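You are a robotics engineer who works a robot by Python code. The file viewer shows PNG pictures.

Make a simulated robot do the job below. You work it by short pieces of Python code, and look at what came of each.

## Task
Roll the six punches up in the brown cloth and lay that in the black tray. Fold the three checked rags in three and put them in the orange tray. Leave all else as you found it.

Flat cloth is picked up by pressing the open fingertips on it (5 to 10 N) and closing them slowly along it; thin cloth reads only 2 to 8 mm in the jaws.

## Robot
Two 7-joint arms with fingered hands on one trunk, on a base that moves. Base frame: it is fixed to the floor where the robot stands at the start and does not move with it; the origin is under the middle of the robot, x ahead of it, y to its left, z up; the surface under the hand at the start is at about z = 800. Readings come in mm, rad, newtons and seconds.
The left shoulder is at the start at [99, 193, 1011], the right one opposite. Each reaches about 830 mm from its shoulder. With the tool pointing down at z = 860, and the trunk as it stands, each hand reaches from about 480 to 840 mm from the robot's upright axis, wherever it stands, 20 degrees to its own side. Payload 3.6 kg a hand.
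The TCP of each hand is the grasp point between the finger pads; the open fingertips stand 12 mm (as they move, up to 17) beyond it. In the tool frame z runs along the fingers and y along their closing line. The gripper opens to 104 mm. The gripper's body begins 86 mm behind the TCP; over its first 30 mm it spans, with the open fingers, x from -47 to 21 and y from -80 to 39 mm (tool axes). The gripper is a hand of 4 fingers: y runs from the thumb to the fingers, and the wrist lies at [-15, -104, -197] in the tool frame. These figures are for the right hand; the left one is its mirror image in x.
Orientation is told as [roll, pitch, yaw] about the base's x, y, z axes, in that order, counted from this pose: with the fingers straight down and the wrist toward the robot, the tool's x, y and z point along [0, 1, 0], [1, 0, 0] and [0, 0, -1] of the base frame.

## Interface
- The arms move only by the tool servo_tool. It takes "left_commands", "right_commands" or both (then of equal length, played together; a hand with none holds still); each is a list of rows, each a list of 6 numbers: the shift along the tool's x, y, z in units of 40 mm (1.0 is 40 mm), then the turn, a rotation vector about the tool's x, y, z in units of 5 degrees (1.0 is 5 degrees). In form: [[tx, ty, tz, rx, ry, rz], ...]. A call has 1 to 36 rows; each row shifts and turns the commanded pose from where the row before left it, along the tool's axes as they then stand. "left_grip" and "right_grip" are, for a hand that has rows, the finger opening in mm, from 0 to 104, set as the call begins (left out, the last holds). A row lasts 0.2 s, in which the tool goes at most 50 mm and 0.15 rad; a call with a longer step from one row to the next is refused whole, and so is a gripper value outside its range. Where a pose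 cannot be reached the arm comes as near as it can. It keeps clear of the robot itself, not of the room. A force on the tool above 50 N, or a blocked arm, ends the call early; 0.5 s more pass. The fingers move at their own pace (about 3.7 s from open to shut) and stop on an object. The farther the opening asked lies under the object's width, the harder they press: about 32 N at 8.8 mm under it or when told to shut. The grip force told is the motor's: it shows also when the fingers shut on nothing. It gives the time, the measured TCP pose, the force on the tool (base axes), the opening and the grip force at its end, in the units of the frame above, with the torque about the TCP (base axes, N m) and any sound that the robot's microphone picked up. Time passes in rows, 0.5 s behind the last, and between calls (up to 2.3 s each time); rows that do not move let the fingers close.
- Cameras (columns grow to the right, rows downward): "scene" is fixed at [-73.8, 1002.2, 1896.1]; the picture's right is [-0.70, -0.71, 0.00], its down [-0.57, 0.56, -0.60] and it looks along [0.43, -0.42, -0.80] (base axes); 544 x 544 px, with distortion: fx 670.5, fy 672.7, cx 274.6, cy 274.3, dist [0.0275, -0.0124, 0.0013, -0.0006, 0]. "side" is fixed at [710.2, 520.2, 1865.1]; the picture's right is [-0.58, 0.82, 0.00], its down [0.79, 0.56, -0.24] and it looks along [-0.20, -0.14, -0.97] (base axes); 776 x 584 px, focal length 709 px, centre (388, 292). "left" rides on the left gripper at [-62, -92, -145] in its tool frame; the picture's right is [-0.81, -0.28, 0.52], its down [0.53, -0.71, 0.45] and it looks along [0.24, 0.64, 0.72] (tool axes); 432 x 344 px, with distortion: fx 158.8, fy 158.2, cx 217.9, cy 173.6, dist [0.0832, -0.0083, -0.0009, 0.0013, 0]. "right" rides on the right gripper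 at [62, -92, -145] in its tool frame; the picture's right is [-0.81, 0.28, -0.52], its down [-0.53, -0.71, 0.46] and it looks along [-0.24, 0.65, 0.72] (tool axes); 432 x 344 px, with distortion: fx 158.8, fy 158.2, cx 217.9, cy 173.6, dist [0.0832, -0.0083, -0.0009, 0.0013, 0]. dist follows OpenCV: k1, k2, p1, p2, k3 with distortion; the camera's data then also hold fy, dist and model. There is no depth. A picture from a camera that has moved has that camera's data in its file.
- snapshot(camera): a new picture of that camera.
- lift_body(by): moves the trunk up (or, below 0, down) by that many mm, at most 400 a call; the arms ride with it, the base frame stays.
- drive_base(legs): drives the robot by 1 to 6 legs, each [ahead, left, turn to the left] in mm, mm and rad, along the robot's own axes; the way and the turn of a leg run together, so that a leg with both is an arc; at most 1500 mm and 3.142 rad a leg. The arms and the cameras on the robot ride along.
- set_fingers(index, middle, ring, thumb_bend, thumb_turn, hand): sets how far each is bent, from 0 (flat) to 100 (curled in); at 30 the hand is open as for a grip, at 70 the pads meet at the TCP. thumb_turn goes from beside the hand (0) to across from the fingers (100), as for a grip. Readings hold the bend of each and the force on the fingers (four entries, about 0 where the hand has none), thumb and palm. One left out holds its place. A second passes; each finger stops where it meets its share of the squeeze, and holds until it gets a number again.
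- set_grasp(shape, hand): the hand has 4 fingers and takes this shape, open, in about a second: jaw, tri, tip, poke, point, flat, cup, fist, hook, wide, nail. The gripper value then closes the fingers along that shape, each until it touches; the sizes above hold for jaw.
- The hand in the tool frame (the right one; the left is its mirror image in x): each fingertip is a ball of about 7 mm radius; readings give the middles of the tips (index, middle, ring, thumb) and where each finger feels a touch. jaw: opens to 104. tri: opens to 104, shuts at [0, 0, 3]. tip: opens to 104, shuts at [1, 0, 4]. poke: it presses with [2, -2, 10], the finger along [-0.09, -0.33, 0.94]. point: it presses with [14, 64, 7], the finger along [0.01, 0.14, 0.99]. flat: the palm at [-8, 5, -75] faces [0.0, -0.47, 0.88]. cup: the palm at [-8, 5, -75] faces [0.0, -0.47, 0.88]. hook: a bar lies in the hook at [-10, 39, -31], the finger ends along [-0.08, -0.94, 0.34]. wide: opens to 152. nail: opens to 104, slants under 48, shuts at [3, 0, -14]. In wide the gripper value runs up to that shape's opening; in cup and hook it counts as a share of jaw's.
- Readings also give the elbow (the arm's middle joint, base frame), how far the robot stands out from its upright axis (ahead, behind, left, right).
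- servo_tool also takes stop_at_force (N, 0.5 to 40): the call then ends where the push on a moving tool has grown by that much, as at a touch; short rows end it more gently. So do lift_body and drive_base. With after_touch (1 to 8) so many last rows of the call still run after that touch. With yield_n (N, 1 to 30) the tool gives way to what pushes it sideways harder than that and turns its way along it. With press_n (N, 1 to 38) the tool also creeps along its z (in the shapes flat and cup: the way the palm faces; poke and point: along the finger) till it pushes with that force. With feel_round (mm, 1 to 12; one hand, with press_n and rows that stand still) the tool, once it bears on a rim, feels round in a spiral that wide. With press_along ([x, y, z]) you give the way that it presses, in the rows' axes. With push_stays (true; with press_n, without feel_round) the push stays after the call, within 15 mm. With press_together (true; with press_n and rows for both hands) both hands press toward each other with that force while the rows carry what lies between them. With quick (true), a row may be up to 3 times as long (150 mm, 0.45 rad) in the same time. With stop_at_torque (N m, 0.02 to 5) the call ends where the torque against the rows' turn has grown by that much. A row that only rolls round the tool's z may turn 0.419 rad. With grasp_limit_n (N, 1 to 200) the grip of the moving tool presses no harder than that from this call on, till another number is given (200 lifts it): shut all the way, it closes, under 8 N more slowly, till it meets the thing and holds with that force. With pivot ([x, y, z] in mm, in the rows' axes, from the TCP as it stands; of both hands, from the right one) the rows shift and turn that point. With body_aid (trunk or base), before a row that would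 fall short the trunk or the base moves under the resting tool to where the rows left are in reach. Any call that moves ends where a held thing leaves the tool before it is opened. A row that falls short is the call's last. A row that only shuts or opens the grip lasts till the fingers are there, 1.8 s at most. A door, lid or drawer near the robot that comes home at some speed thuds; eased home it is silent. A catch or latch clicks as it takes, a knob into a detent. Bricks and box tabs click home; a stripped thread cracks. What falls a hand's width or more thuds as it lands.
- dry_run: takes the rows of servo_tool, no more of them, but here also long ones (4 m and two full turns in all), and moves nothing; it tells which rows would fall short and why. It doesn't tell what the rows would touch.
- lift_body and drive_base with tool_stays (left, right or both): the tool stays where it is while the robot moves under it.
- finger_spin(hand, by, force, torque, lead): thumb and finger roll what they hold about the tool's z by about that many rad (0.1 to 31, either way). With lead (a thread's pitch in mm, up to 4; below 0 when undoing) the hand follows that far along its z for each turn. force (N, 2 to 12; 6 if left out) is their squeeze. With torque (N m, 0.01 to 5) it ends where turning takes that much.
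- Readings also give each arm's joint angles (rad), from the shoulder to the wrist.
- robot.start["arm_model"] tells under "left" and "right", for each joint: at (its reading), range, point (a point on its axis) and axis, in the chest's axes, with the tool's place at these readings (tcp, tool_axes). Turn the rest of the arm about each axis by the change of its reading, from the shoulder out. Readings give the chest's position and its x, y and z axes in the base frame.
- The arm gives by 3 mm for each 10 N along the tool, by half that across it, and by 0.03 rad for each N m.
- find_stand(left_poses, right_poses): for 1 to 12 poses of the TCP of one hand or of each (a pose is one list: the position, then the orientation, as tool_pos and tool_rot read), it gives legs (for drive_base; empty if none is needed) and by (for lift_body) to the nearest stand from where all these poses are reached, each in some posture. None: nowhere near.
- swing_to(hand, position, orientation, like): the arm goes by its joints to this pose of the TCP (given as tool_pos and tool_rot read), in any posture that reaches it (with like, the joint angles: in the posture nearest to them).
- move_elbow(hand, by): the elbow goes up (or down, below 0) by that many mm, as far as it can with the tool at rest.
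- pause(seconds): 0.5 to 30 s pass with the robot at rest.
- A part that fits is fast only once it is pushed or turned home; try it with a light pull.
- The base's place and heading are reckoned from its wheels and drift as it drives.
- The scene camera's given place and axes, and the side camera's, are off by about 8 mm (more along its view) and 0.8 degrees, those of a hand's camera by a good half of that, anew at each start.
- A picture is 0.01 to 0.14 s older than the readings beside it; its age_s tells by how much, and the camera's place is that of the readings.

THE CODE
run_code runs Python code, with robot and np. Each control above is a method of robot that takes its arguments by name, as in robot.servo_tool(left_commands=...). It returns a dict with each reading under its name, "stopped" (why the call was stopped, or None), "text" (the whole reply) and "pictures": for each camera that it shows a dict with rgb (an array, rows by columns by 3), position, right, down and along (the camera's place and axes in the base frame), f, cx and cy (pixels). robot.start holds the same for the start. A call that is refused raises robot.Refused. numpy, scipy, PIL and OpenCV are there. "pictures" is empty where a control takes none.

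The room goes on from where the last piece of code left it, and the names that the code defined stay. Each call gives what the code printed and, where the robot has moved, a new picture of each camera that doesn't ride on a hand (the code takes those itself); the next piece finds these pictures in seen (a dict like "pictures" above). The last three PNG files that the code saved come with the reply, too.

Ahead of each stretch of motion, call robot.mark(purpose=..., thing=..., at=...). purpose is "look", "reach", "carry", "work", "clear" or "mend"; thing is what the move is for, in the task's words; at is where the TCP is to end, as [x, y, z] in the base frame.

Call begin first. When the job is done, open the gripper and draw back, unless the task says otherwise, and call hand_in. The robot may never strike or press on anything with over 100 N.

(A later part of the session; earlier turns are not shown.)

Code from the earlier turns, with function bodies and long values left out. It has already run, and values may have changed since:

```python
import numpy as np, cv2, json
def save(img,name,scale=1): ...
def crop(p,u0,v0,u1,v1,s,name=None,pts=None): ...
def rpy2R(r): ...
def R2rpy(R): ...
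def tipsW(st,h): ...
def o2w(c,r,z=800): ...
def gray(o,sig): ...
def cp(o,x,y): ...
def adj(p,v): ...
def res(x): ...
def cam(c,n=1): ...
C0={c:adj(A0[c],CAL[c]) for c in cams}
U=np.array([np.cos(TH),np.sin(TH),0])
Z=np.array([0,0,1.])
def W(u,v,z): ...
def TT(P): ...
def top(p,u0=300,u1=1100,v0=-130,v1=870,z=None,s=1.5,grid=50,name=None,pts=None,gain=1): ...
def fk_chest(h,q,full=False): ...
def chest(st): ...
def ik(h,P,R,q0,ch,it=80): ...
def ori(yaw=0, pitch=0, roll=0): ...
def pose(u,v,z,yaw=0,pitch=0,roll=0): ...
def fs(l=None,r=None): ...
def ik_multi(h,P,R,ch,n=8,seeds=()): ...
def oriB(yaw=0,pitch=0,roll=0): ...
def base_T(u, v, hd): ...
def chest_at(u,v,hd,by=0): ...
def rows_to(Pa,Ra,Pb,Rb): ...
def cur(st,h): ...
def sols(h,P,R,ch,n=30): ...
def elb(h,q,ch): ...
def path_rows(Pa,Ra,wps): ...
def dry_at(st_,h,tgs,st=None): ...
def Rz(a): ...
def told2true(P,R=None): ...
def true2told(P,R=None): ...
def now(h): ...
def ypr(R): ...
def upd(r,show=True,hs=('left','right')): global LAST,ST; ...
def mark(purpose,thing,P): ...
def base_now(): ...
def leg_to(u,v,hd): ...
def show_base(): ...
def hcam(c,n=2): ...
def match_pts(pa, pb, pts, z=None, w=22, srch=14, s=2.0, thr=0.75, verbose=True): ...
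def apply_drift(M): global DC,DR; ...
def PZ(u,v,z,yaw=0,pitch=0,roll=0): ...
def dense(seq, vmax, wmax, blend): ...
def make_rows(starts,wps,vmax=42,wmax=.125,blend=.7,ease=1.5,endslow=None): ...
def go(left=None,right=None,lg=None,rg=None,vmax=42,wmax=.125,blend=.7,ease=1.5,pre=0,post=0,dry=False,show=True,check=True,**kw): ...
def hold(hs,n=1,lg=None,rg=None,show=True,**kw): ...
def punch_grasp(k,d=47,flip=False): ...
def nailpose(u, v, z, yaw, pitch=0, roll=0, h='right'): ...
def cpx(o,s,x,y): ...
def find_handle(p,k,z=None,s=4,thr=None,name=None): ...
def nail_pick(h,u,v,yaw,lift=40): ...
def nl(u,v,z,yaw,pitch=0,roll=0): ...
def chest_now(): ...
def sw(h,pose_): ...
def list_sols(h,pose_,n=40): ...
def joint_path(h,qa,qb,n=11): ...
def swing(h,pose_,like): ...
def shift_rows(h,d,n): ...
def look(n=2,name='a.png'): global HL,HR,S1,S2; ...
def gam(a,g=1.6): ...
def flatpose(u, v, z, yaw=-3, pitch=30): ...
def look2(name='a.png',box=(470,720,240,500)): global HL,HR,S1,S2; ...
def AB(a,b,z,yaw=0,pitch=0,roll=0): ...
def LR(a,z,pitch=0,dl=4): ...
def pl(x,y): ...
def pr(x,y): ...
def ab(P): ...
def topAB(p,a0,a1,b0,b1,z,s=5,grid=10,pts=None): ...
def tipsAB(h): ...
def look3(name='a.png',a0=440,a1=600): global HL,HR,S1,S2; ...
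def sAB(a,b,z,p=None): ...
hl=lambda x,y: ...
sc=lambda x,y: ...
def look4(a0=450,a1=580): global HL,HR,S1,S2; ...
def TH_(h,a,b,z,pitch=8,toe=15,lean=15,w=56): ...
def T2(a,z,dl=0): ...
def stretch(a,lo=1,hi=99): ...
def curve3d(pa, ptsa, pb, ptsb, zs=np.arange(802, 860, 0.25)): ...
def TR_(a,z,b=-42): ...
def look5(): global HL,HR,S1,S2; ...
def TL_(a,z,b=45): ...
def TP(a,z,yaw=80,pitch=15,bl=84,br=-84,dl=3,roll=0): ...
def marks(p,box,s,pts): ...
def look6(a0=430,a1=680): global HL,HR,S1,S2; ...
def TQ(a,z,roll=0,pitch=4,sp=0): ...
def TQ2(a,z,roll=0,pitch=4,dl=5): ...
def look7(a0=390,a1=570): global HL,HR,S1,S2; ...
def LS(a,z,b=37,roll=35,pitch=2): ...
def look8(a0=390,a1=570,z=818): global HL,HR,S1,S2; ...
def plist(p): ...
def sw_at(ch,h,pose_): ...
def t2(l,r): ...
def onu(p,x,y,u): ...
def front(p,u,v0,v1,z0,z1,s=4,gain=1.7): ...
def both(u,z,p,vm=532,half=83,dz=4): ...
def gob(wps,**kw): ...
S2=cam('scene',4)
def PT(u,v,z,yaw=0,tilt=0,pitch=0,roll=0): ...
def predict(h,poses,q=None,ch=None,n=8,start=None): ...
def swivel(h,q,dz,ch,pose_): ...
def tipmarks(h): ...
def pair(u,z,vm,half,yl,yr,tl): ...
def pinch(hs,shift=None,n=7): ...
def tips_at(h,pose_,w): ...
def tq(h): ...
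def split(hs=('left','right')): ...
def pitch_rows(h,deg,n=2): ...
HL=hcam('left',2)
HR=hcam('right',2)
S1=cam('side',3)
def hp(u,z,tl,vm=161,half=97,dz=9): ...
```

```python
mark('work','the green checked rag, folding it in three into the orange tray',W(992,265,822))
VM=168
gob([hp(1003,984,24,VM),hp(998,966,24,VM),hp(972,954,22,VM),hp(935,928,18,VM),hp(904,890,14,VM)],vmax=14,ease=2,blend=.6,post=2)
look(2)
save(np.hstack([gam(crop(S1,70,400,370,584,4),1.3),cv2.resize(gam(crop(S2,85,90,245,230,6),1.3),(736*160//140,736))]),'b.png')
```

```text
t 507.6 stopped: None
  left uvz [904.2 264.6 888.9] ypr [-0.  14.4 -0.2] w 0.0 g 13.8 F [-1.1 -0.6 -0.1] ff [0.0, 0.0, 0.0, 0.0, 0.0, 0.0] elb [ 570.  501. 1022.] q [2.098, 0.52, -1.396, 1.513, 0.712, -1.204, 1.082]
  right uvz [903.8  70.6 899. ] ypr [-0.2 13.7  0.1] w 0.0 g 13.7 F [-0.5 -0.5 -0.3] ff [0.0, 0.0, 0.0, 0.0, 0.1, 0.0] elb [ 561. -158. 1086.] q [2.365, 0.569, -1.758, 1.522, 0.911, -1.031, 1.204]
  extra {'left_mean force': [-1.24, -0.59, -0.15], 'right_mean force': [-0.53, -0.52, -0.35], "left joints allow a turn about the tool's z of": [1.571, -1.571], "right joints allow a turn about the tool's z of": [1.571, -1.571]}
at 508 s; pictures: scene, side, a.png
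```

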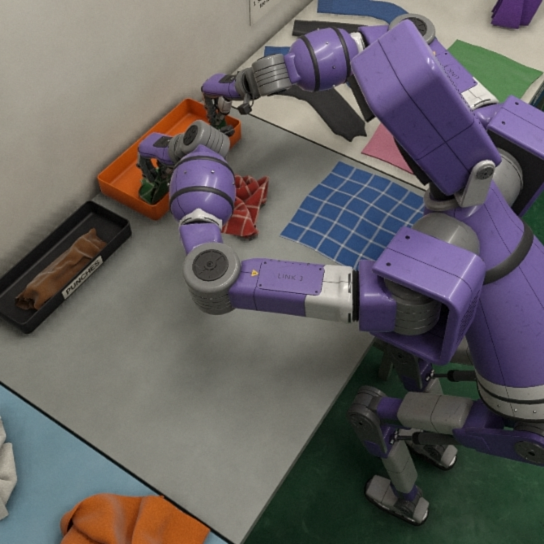

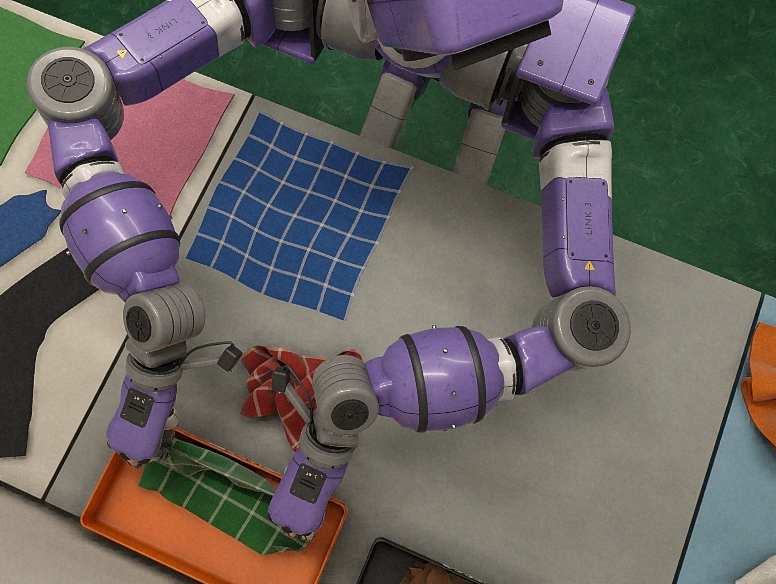

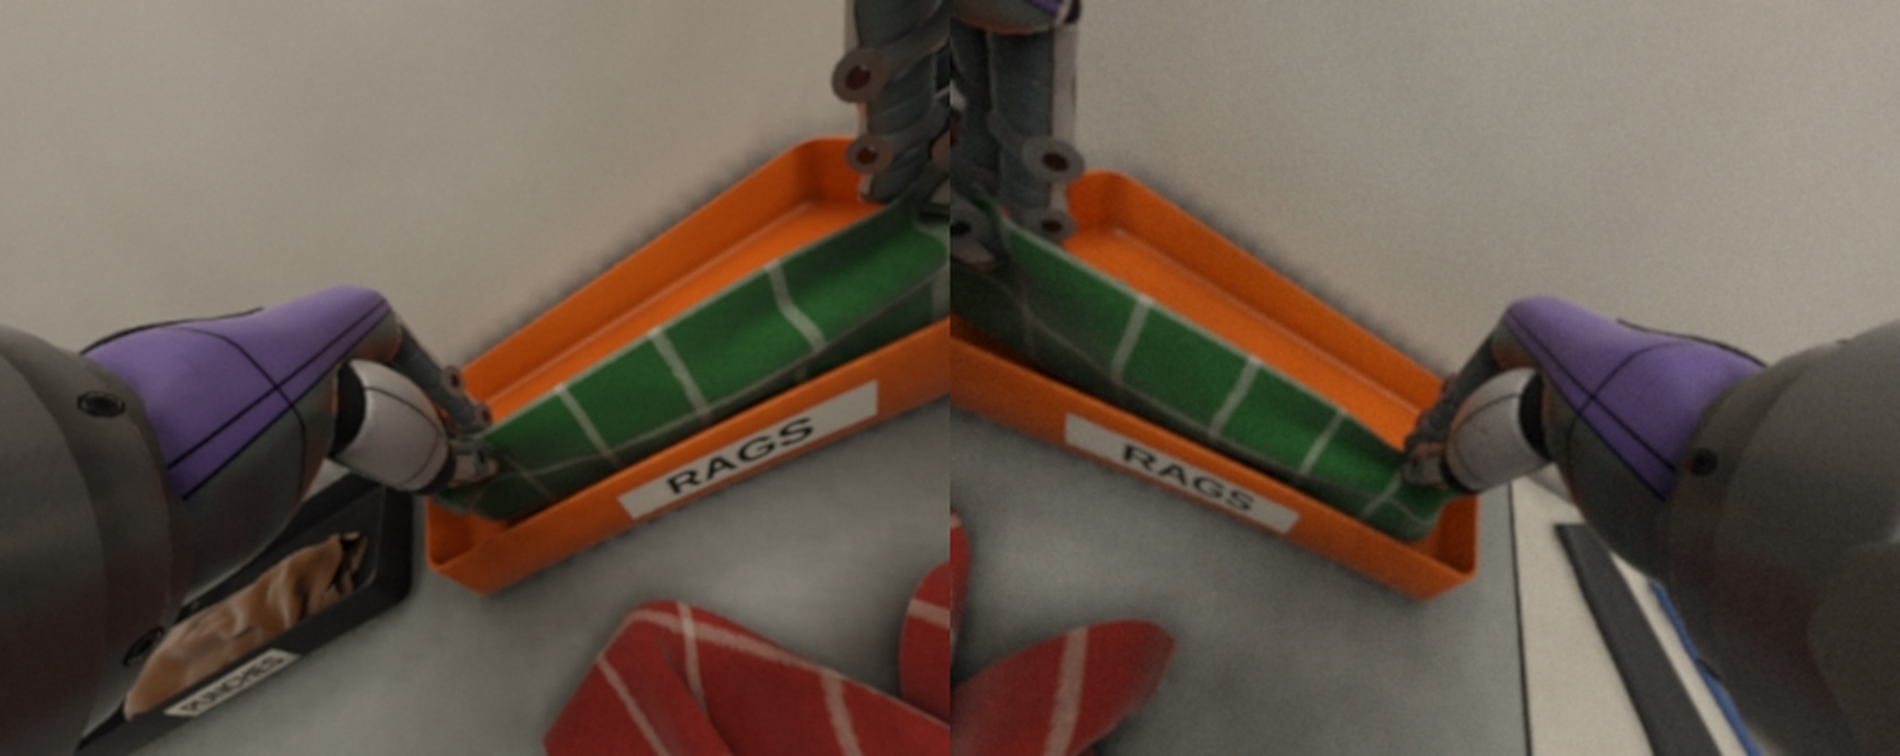

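```python
S1=cam('side',4)
save(top(S1,850,1050,-10,340,z=805,s=5,grid=20,gain=1.4),'b.png')
```

```text
at 508 s; pictures: b.png
```

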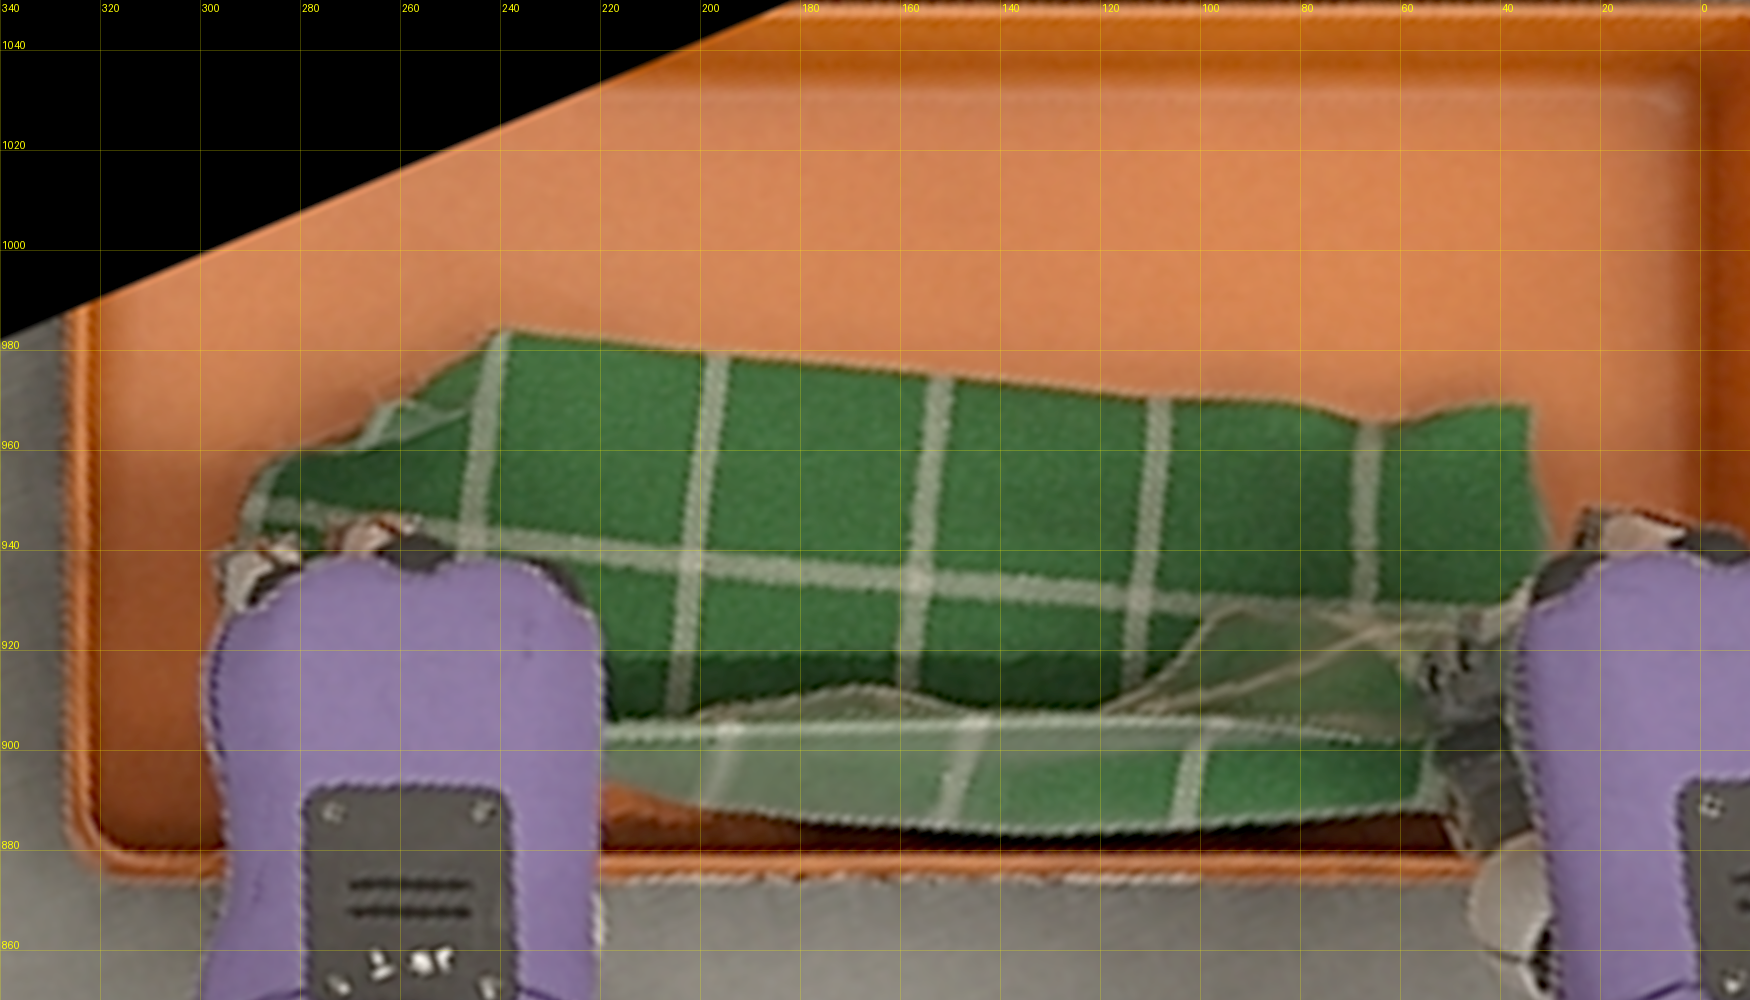

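```python
Lw=[PT(907,265,878,0,14),PT(930,265,871,0,14),PT(955,264,853,-2,13),PT(972,263,830,-4,12)]
Rw=[PT(900,71,886,0,14),PT(920,71,879,0,14),PT(944,70,858,-2,13),PT(961,69,831,-4,12)]
go(left=Lw,right=Rw,vmax=10,ease=2,blend=.6,post=2)
look(2);S1=cam('side',4)
save(top(S1,850,1050,-10,340,z=812,s=5,grid=20,gain=1.4),'b.png')
```

```text
t 510.8 stopped: None
  left uvz [971.6 263.5 831.1] ypr [-3.8 11.8  1. ] w 0.0 g 14.1 F [-1.6 -0.9 -0.2] ff [0.0, 0.0, 0.1, 0.1, 0.1, 0.0] elb [ 588.  444. 1004.] q [2.047, 0.325, -1.421, 1.019, 0.812, -0.932, 0.806]
  right uvz [961.5  69.6 831. ] ypr [-4.  12.3  0.8] w 0.0 g 14.0 F [-0.8 -0.2 -0.2] ff [0.0, 0.0, 0.1, 0.0, 0.1, 0.1] elb [ 585. -106. 1045.] q [2.218, 0.393, -1.772, 1.134, 0.906, -0.883, 1.145]
  extra {'left_mean force': [-1.45, -0.97, -0.15], 'right_mean force': [-0.43, -0.32, -0.2], "left joints allow a turn about the tool's z of": [0.873, -0.873], "right joints allow a turn about the tool's z of": [1.047, -0.524]}
at 511 s; pictures: scene, side, a.png, b.png
```

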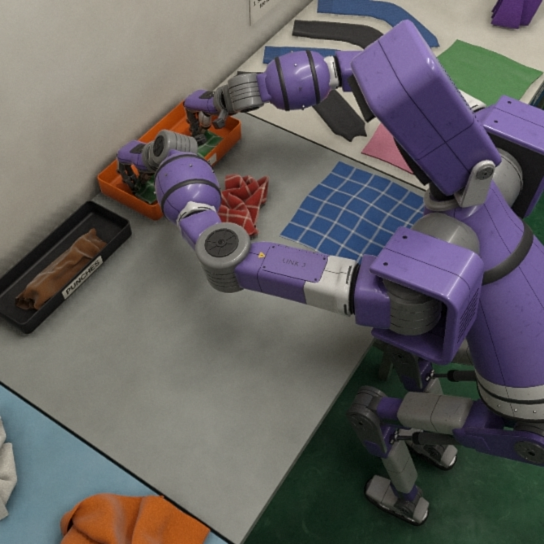

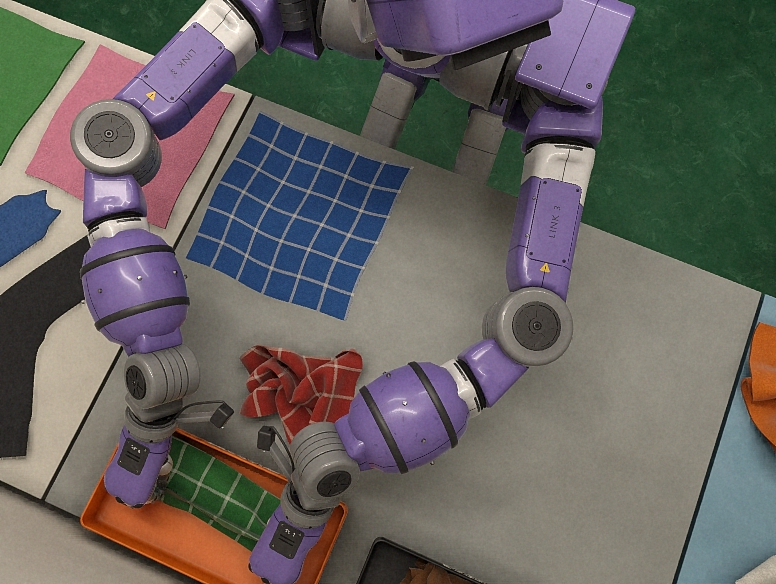

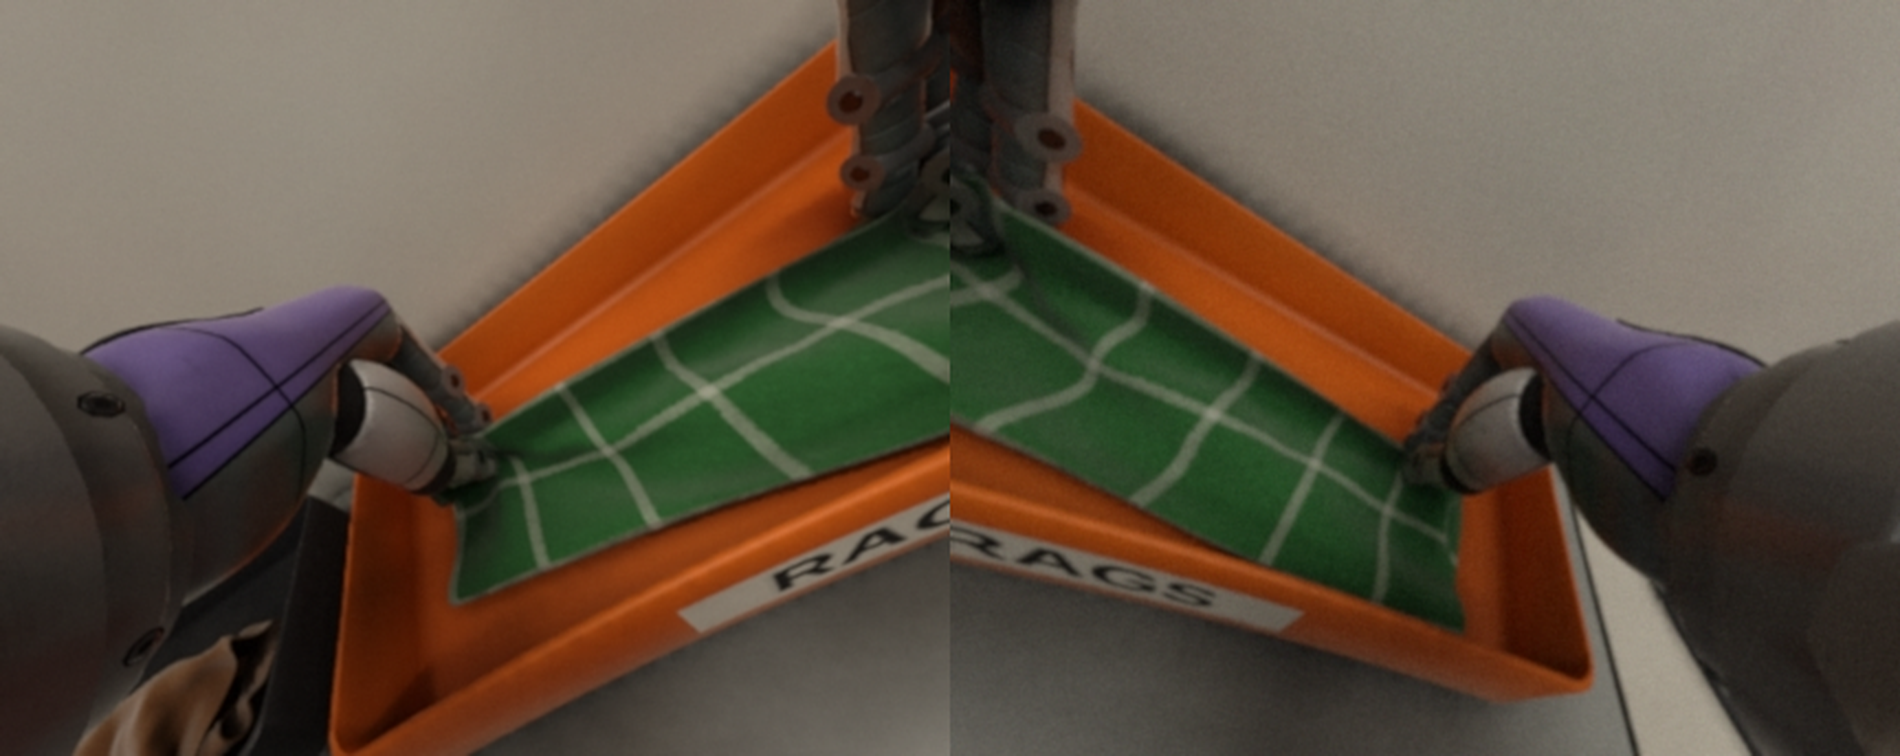

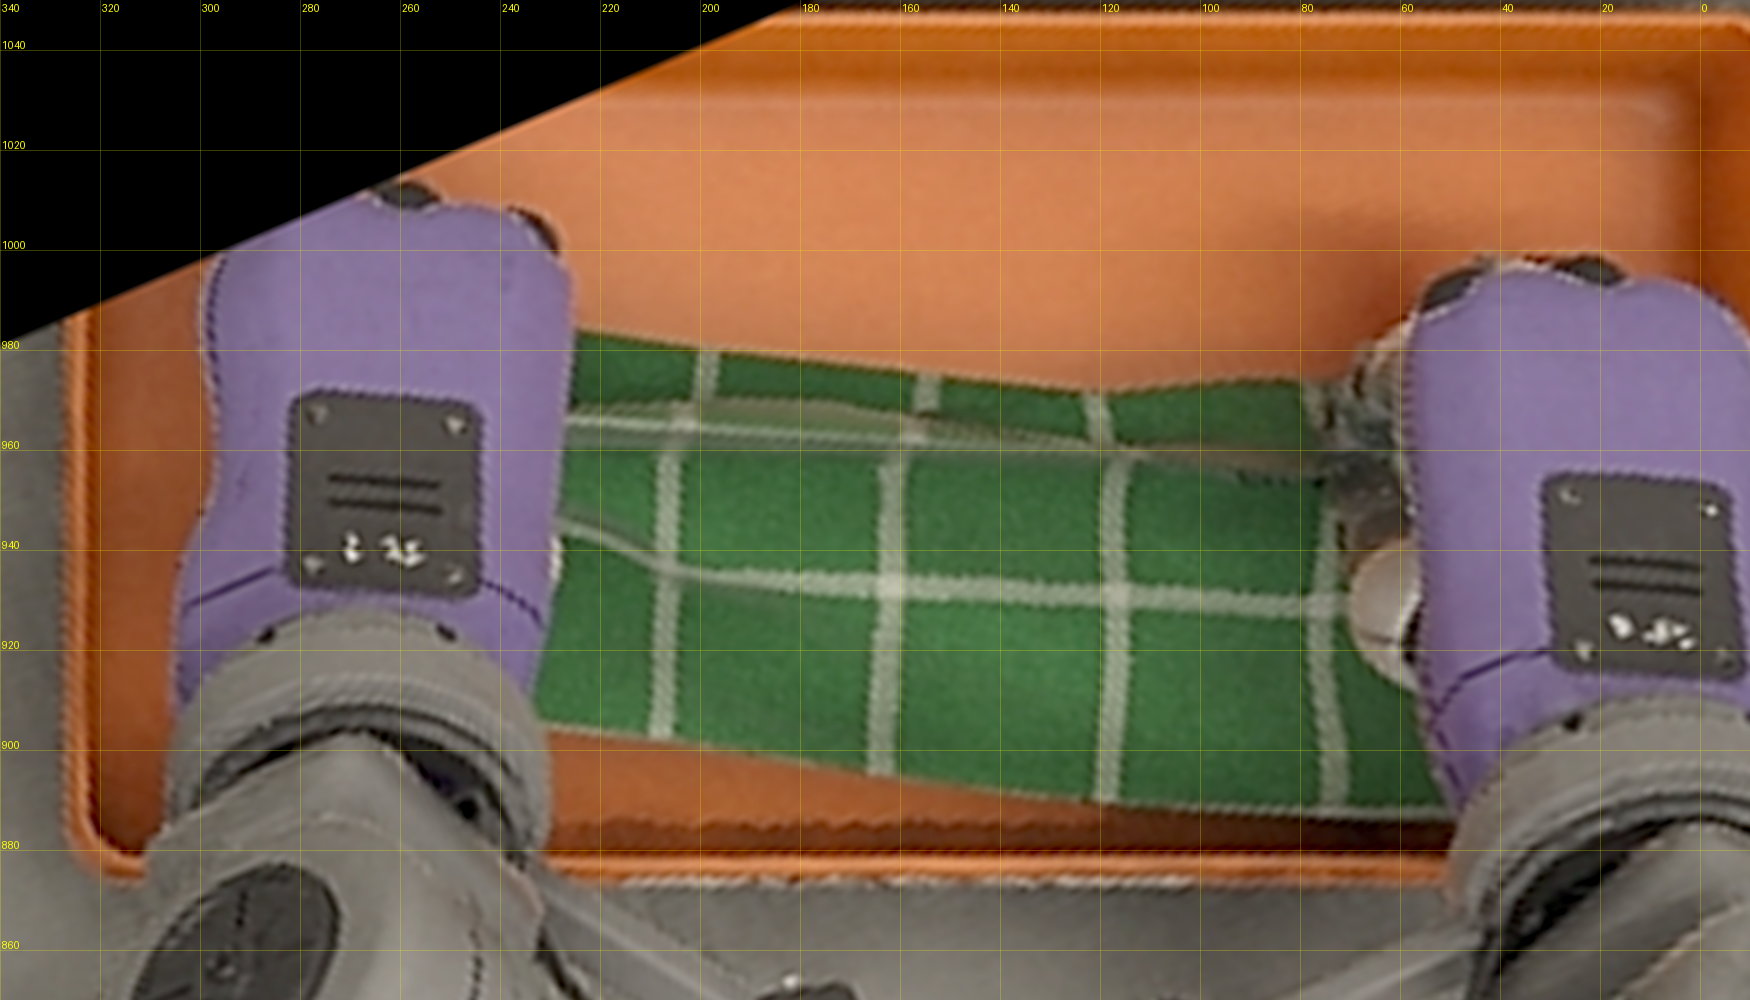

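```python
go(left=[PT(982,263,822.5,-4,12)],right=[PT(971,69,821.5,-4,12)],vmax=8,show=False)
mark('clear','the folded green rag',W(985,263,862))
upd(robot.servo_tool(left_commands=shift_rows('left',U*7+Z*2,3)+[[0.]*6],right_commands=shift_rows('right',U*7+Z*2,3)+[[0.]*6],left_grip=26,right_grip=26),show=False)
HL=hcam('left',2);HR=hcam('right',2);save(gam(np.hstack([HL['rgb'],HR['rgb']]),1.4),'c.png',2.2)
go(left=[PT(989,265,858,-4,12)],right=[PT(978,67,858,-4,12)],vmax=12,post=1)
look(2);S1=cam('side',3)
save(top(S1,850,1050,-10,340,z=812,s=5,grid=20,gain=1.4),'b.png')
```

```text
t 514.5 stopped: None
  left uvz [988.6 265.  857.8] ypr [-3.9 12.1  1.2] w 27.1 g 0.1 F [-1.4 -0.2 -0.2] ff [0.0, 0.1, 0.0, 0.0, 0.0, 0.0] elb [ 594.  426. 1017.] q [2.089, 0.267, -1.384, 0.888, 0.864, -0.927, 0.702]
  right uvz [977.8  66.7 857.7] ypr [-4.  11.6  0.9] w 27.3 g 0.2 F [-0.4 -0.6 -0.4] ff [0.1, 0.0, 0.0, 0.0, 0.0, 0.0] elb [ 589.  -92. 1057.] q [2.257, 0.344, -1.763, 1.007, 1.028, -0.871, 1.014]
  extra {"left joints allow a turn about the tool's z of": [0.524, -0.698], "right joints allow a turn about the tool's z of": [0.873, -0.873]}
at 515 s; pictures: scene, side, c.png, a.png, b.png
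```

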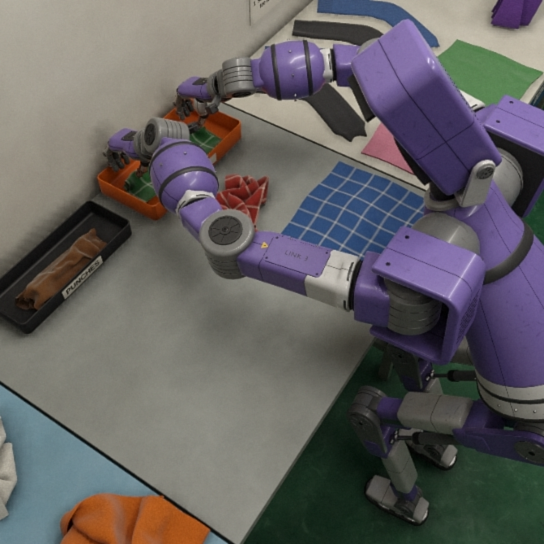

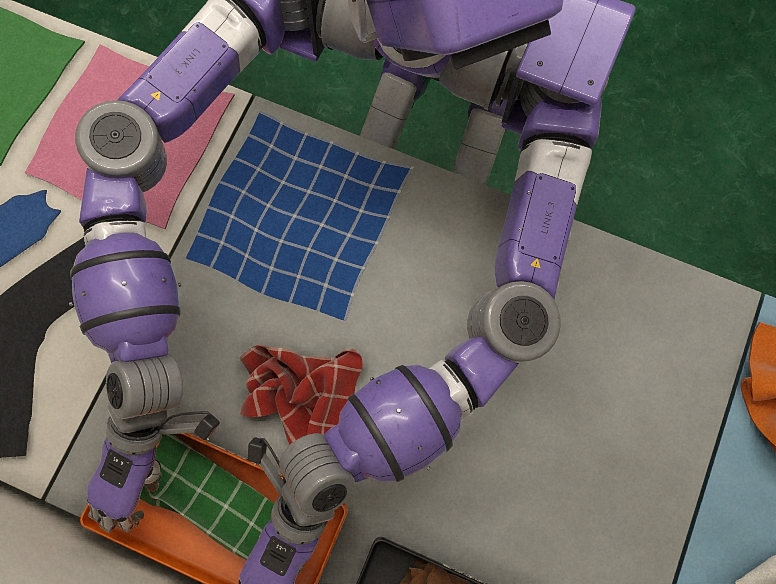

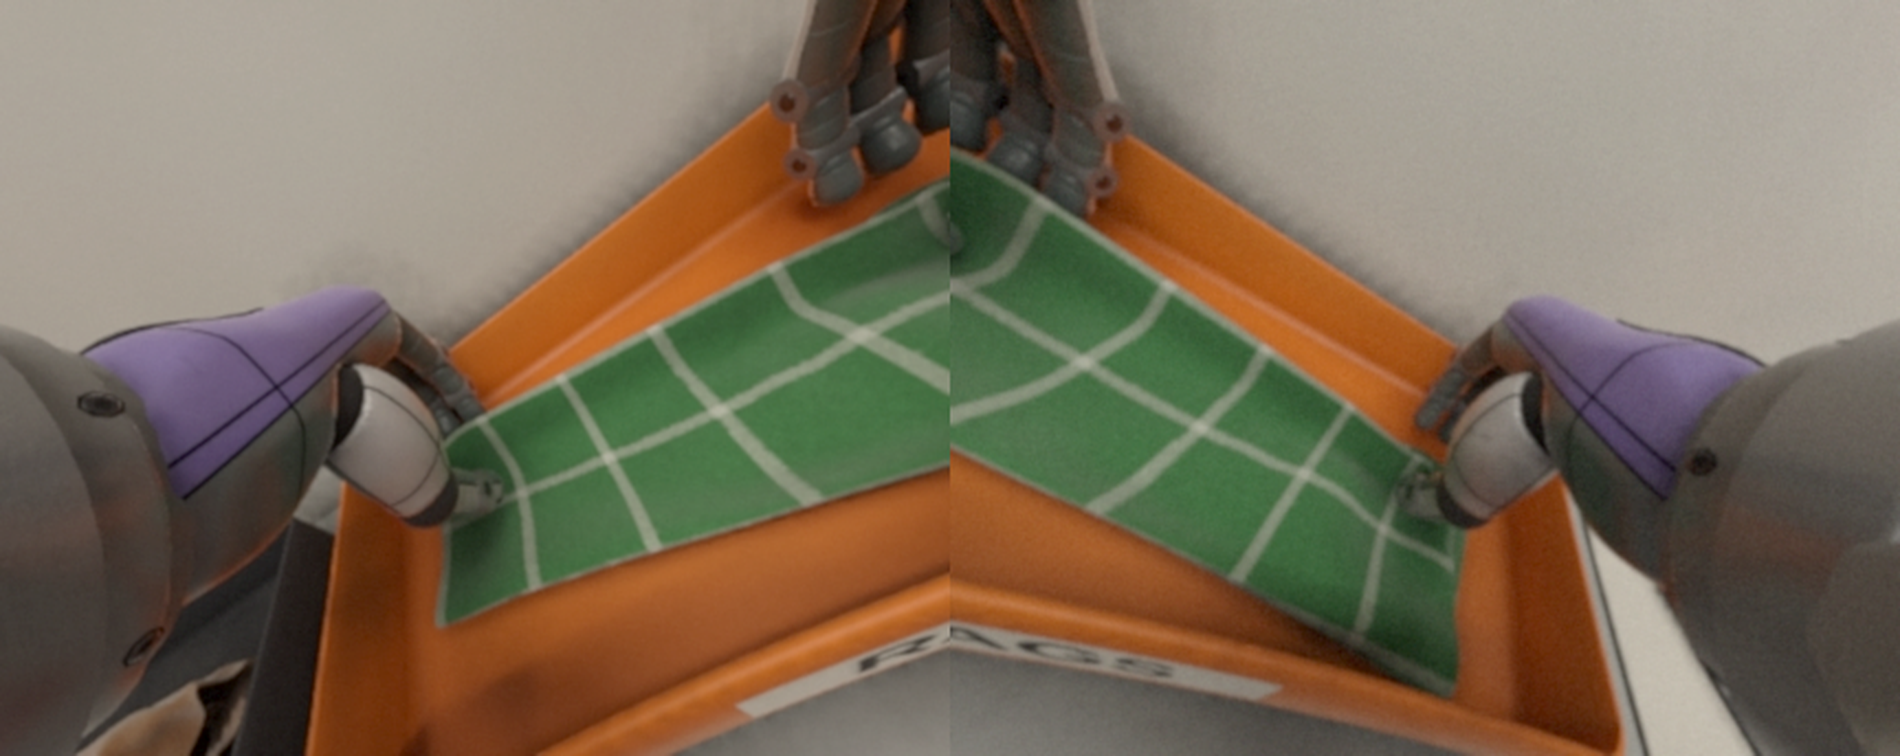

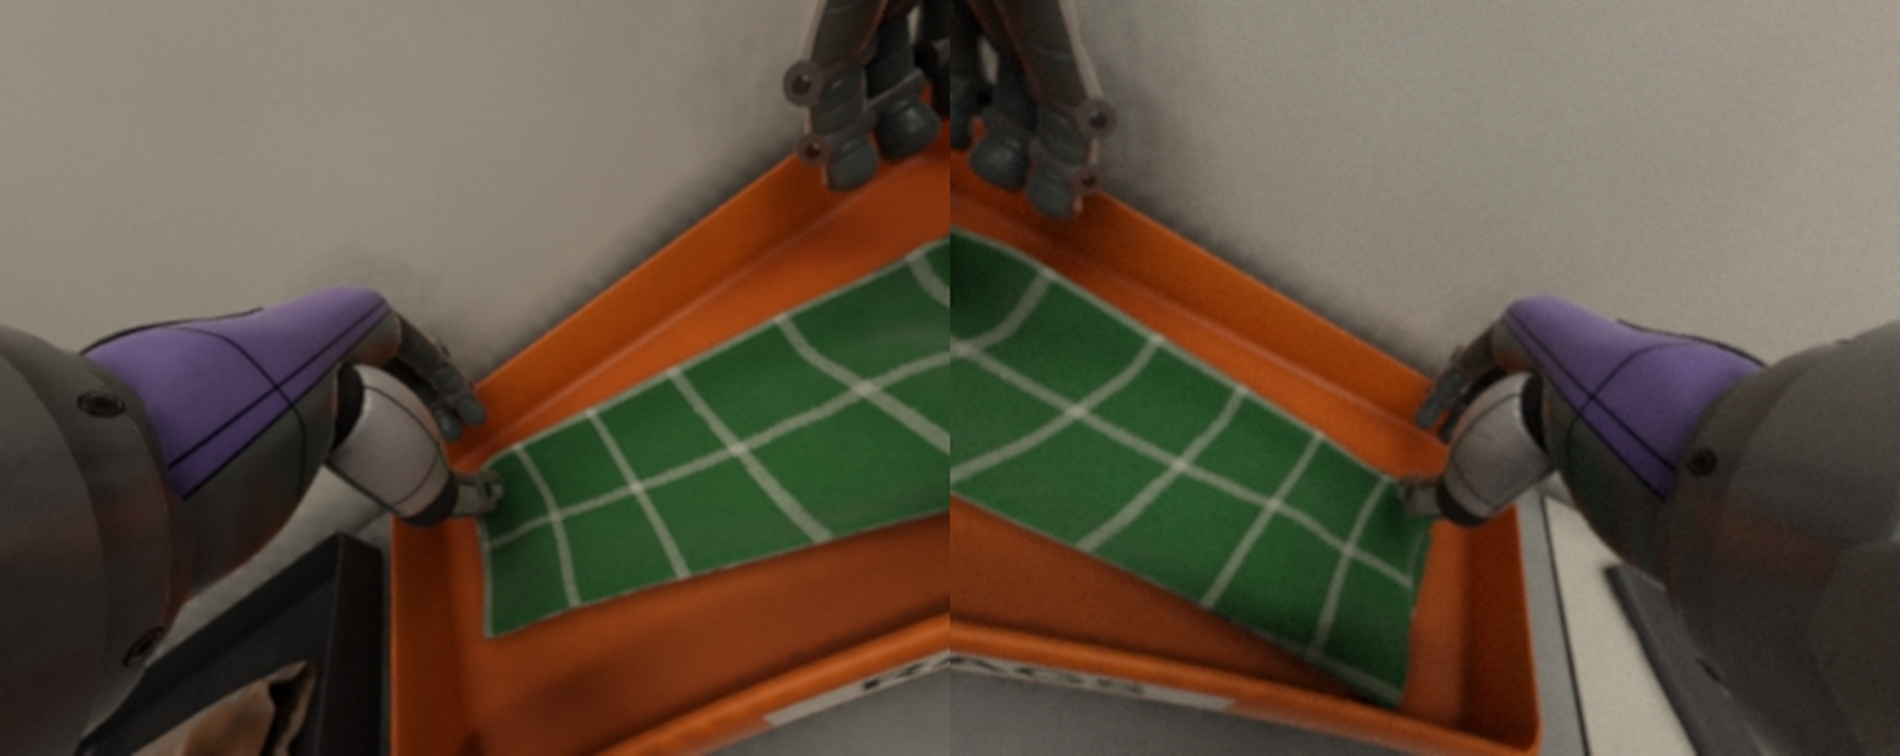

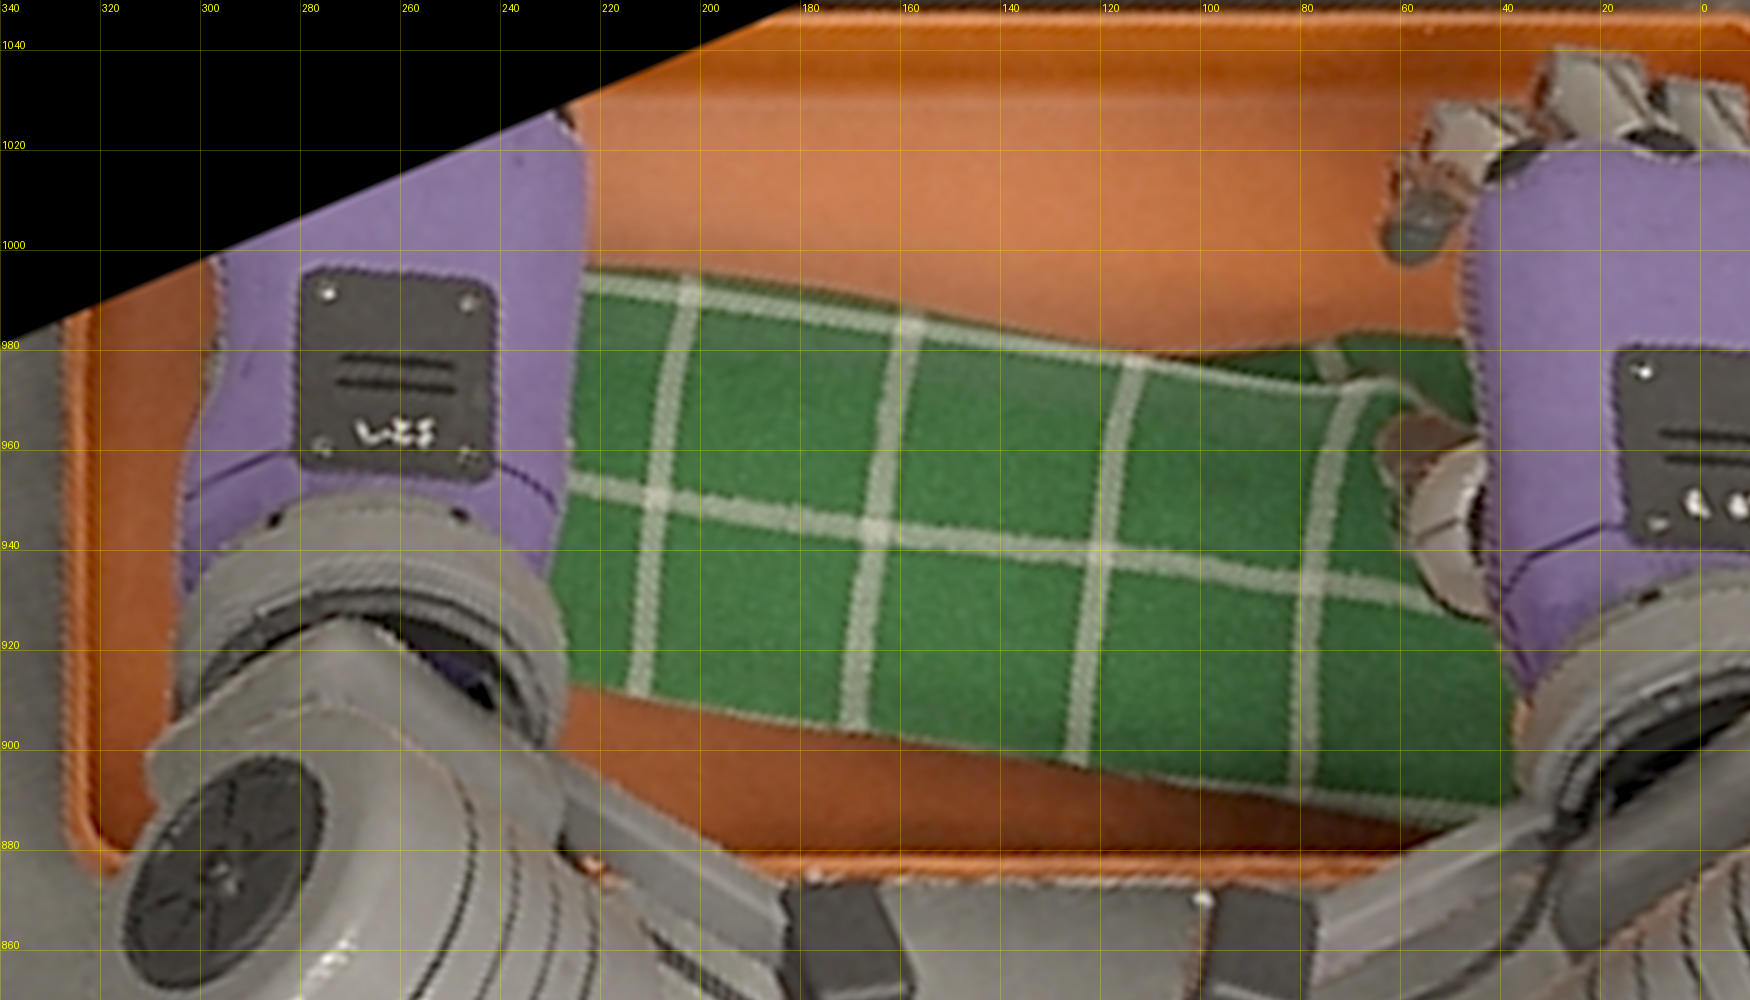

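```python
save(top(S1,340,680,-100,240,z=802,s=3,grid=20,gain=1.2),'b.png')
print('green apex',t2((590,410),(1160,338)),t2((675,371),(1243,390)),t2((780,317),(1320,432)),'line3',t2((637,486),(1078,411)),t2((738,448),(1182,465)),t2((865,388),(1274,505)),'fold',t2((688,575),(1083,548)),t2((827,538),(1207,604)))
```

```text
green apex (array([992., 206., 826.]), array([0., 0.])) (array([984., 163., 827.]), array([0.2, 0.2])) (array([978., 119., 830.]), array([0.7, 0.7])) line3 (array([953., 210., 808.]), array([0., 0.])) (array([947., 166., 806.]), array([0.1, 0.1])) (array([941., 122., 814.]), array([0.2, 0.2])) fold (array([989., 227., 542.]), array([7., 7.])) (array([975., 111., 533.]), array([6.9, 6.9]))
at 515 s; pictures: b.png
```

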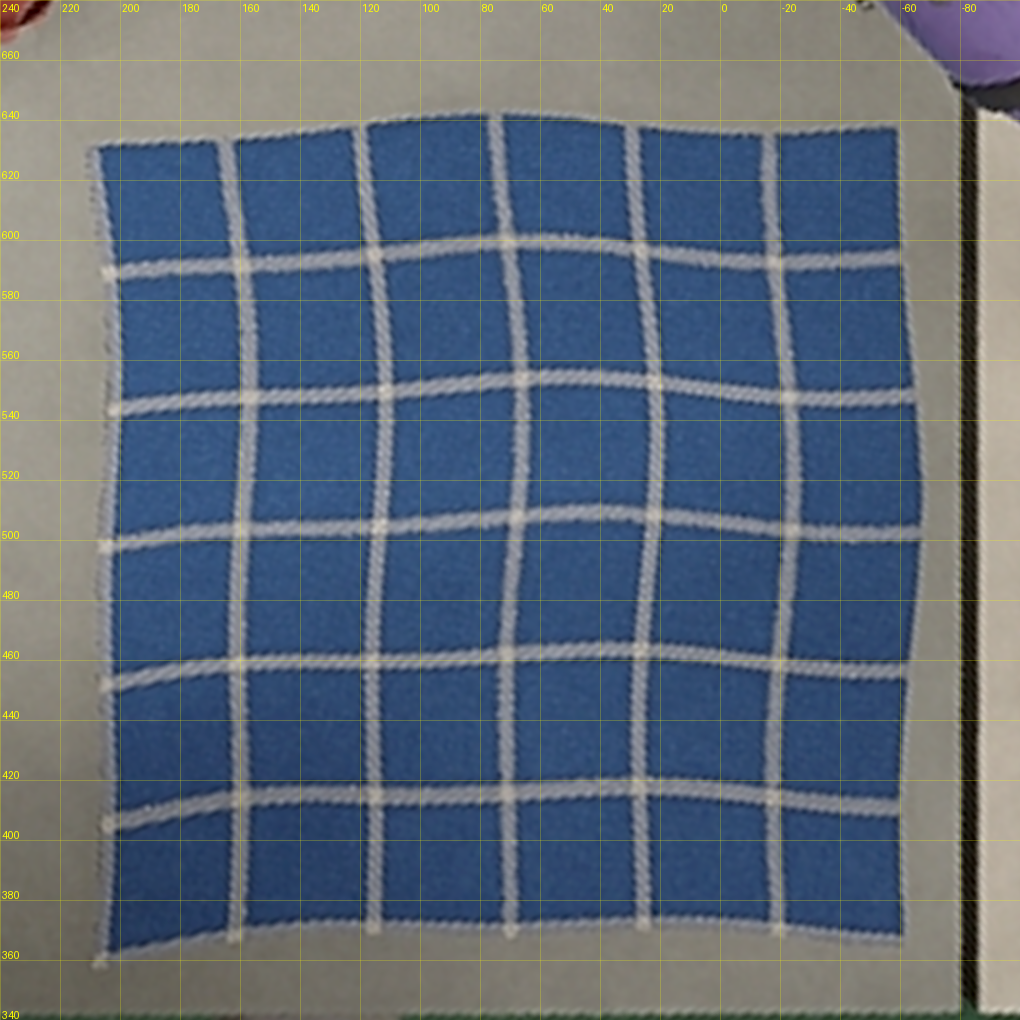

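```python
mark('reach','the blue checked rag, a third in from its far edge',W(546,178,814))
go(left=[PT(965,262,895,-3,10),PZ(800,215,905,0,3),PZ(662,178,880,0,0)],right=[PT(955,62,895,-3,10),PZ(800,0,905,0,3),PZ(662,-39,880,0,0)],show=False)
S1=cam('side',3);save(top(S1,850,1050,-10,340,z=812,s=5,grid=20,gain=1.4),'c.png')
bu,bv=TT(base_now()[0])[:2]
r=upd(robot.drive_base(legs=[leg_to(bu-112,bv,0.34)]))
look(3)
LMb=[(548,158),(550,112),(593,160),(595,116),(553,66),(552,22),(547,-23),(592,-18),(597,27),(599,71)]
M=np.vstack([m for m in(match_pts(HL,C0['side'],LMb[:5]+LMb[-1:],w=16,srch=14,z=801.5),match_pts(HR,C0['side'],LMb[4:],w=16,srch=14,z=801.5)) if len(m)])
```

```text
t 518.7 stopped: None
  left uvz [550.6 179.1 881.1] ypr [-0.3 -0.2 -0.3] w 27.1 g 0.1 F [-1.1 -0.6  0.1] ff [0.0, 0.1, 0.0, 0.0, 0.1, 0.0] elb [ 470.  482. 1039.] q [2.161, 0.45, -1.417, 2.196, 0.983, -1.777, 1.635]
  right uvz [549.6 -38.5 878.5] ypr [-0.4  0.3  0.2] w 27.3 g 0.1 F [-0.4 -0.3  0.1] ff [0.0, 0.1, 0.0, 0.0, 0.0, 0.0] elb [ 294. -300. 1077.] q [2.512, 1.253, -1.798, 2.391, 1.091, -1.29, 1.223]
(548, 158) 0.99 3.2 -0.3
(550, 112) 0.98 3.3 -0.6
(593, 160) 0.96 3.7 0.2
(595, 116) 0.98 3.7 -0.2
(553, 66) 0.99 3.6 -0.8
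(599, 71) 0.98 3.7 -0.7
(553, 66) 0.98 3.2 -0.3
(552, 22) 0.97 3.3 -0.4
(547, -23) 0.96 3.2 -0.9
(592, -18) 0.94 3.8 -0.8
(597, 27) 0.95 3.7 -0.3
(599, 71) 0.97 3.3 -0.2
at 519 s; pictures: scene, side, c.png, a.png
```

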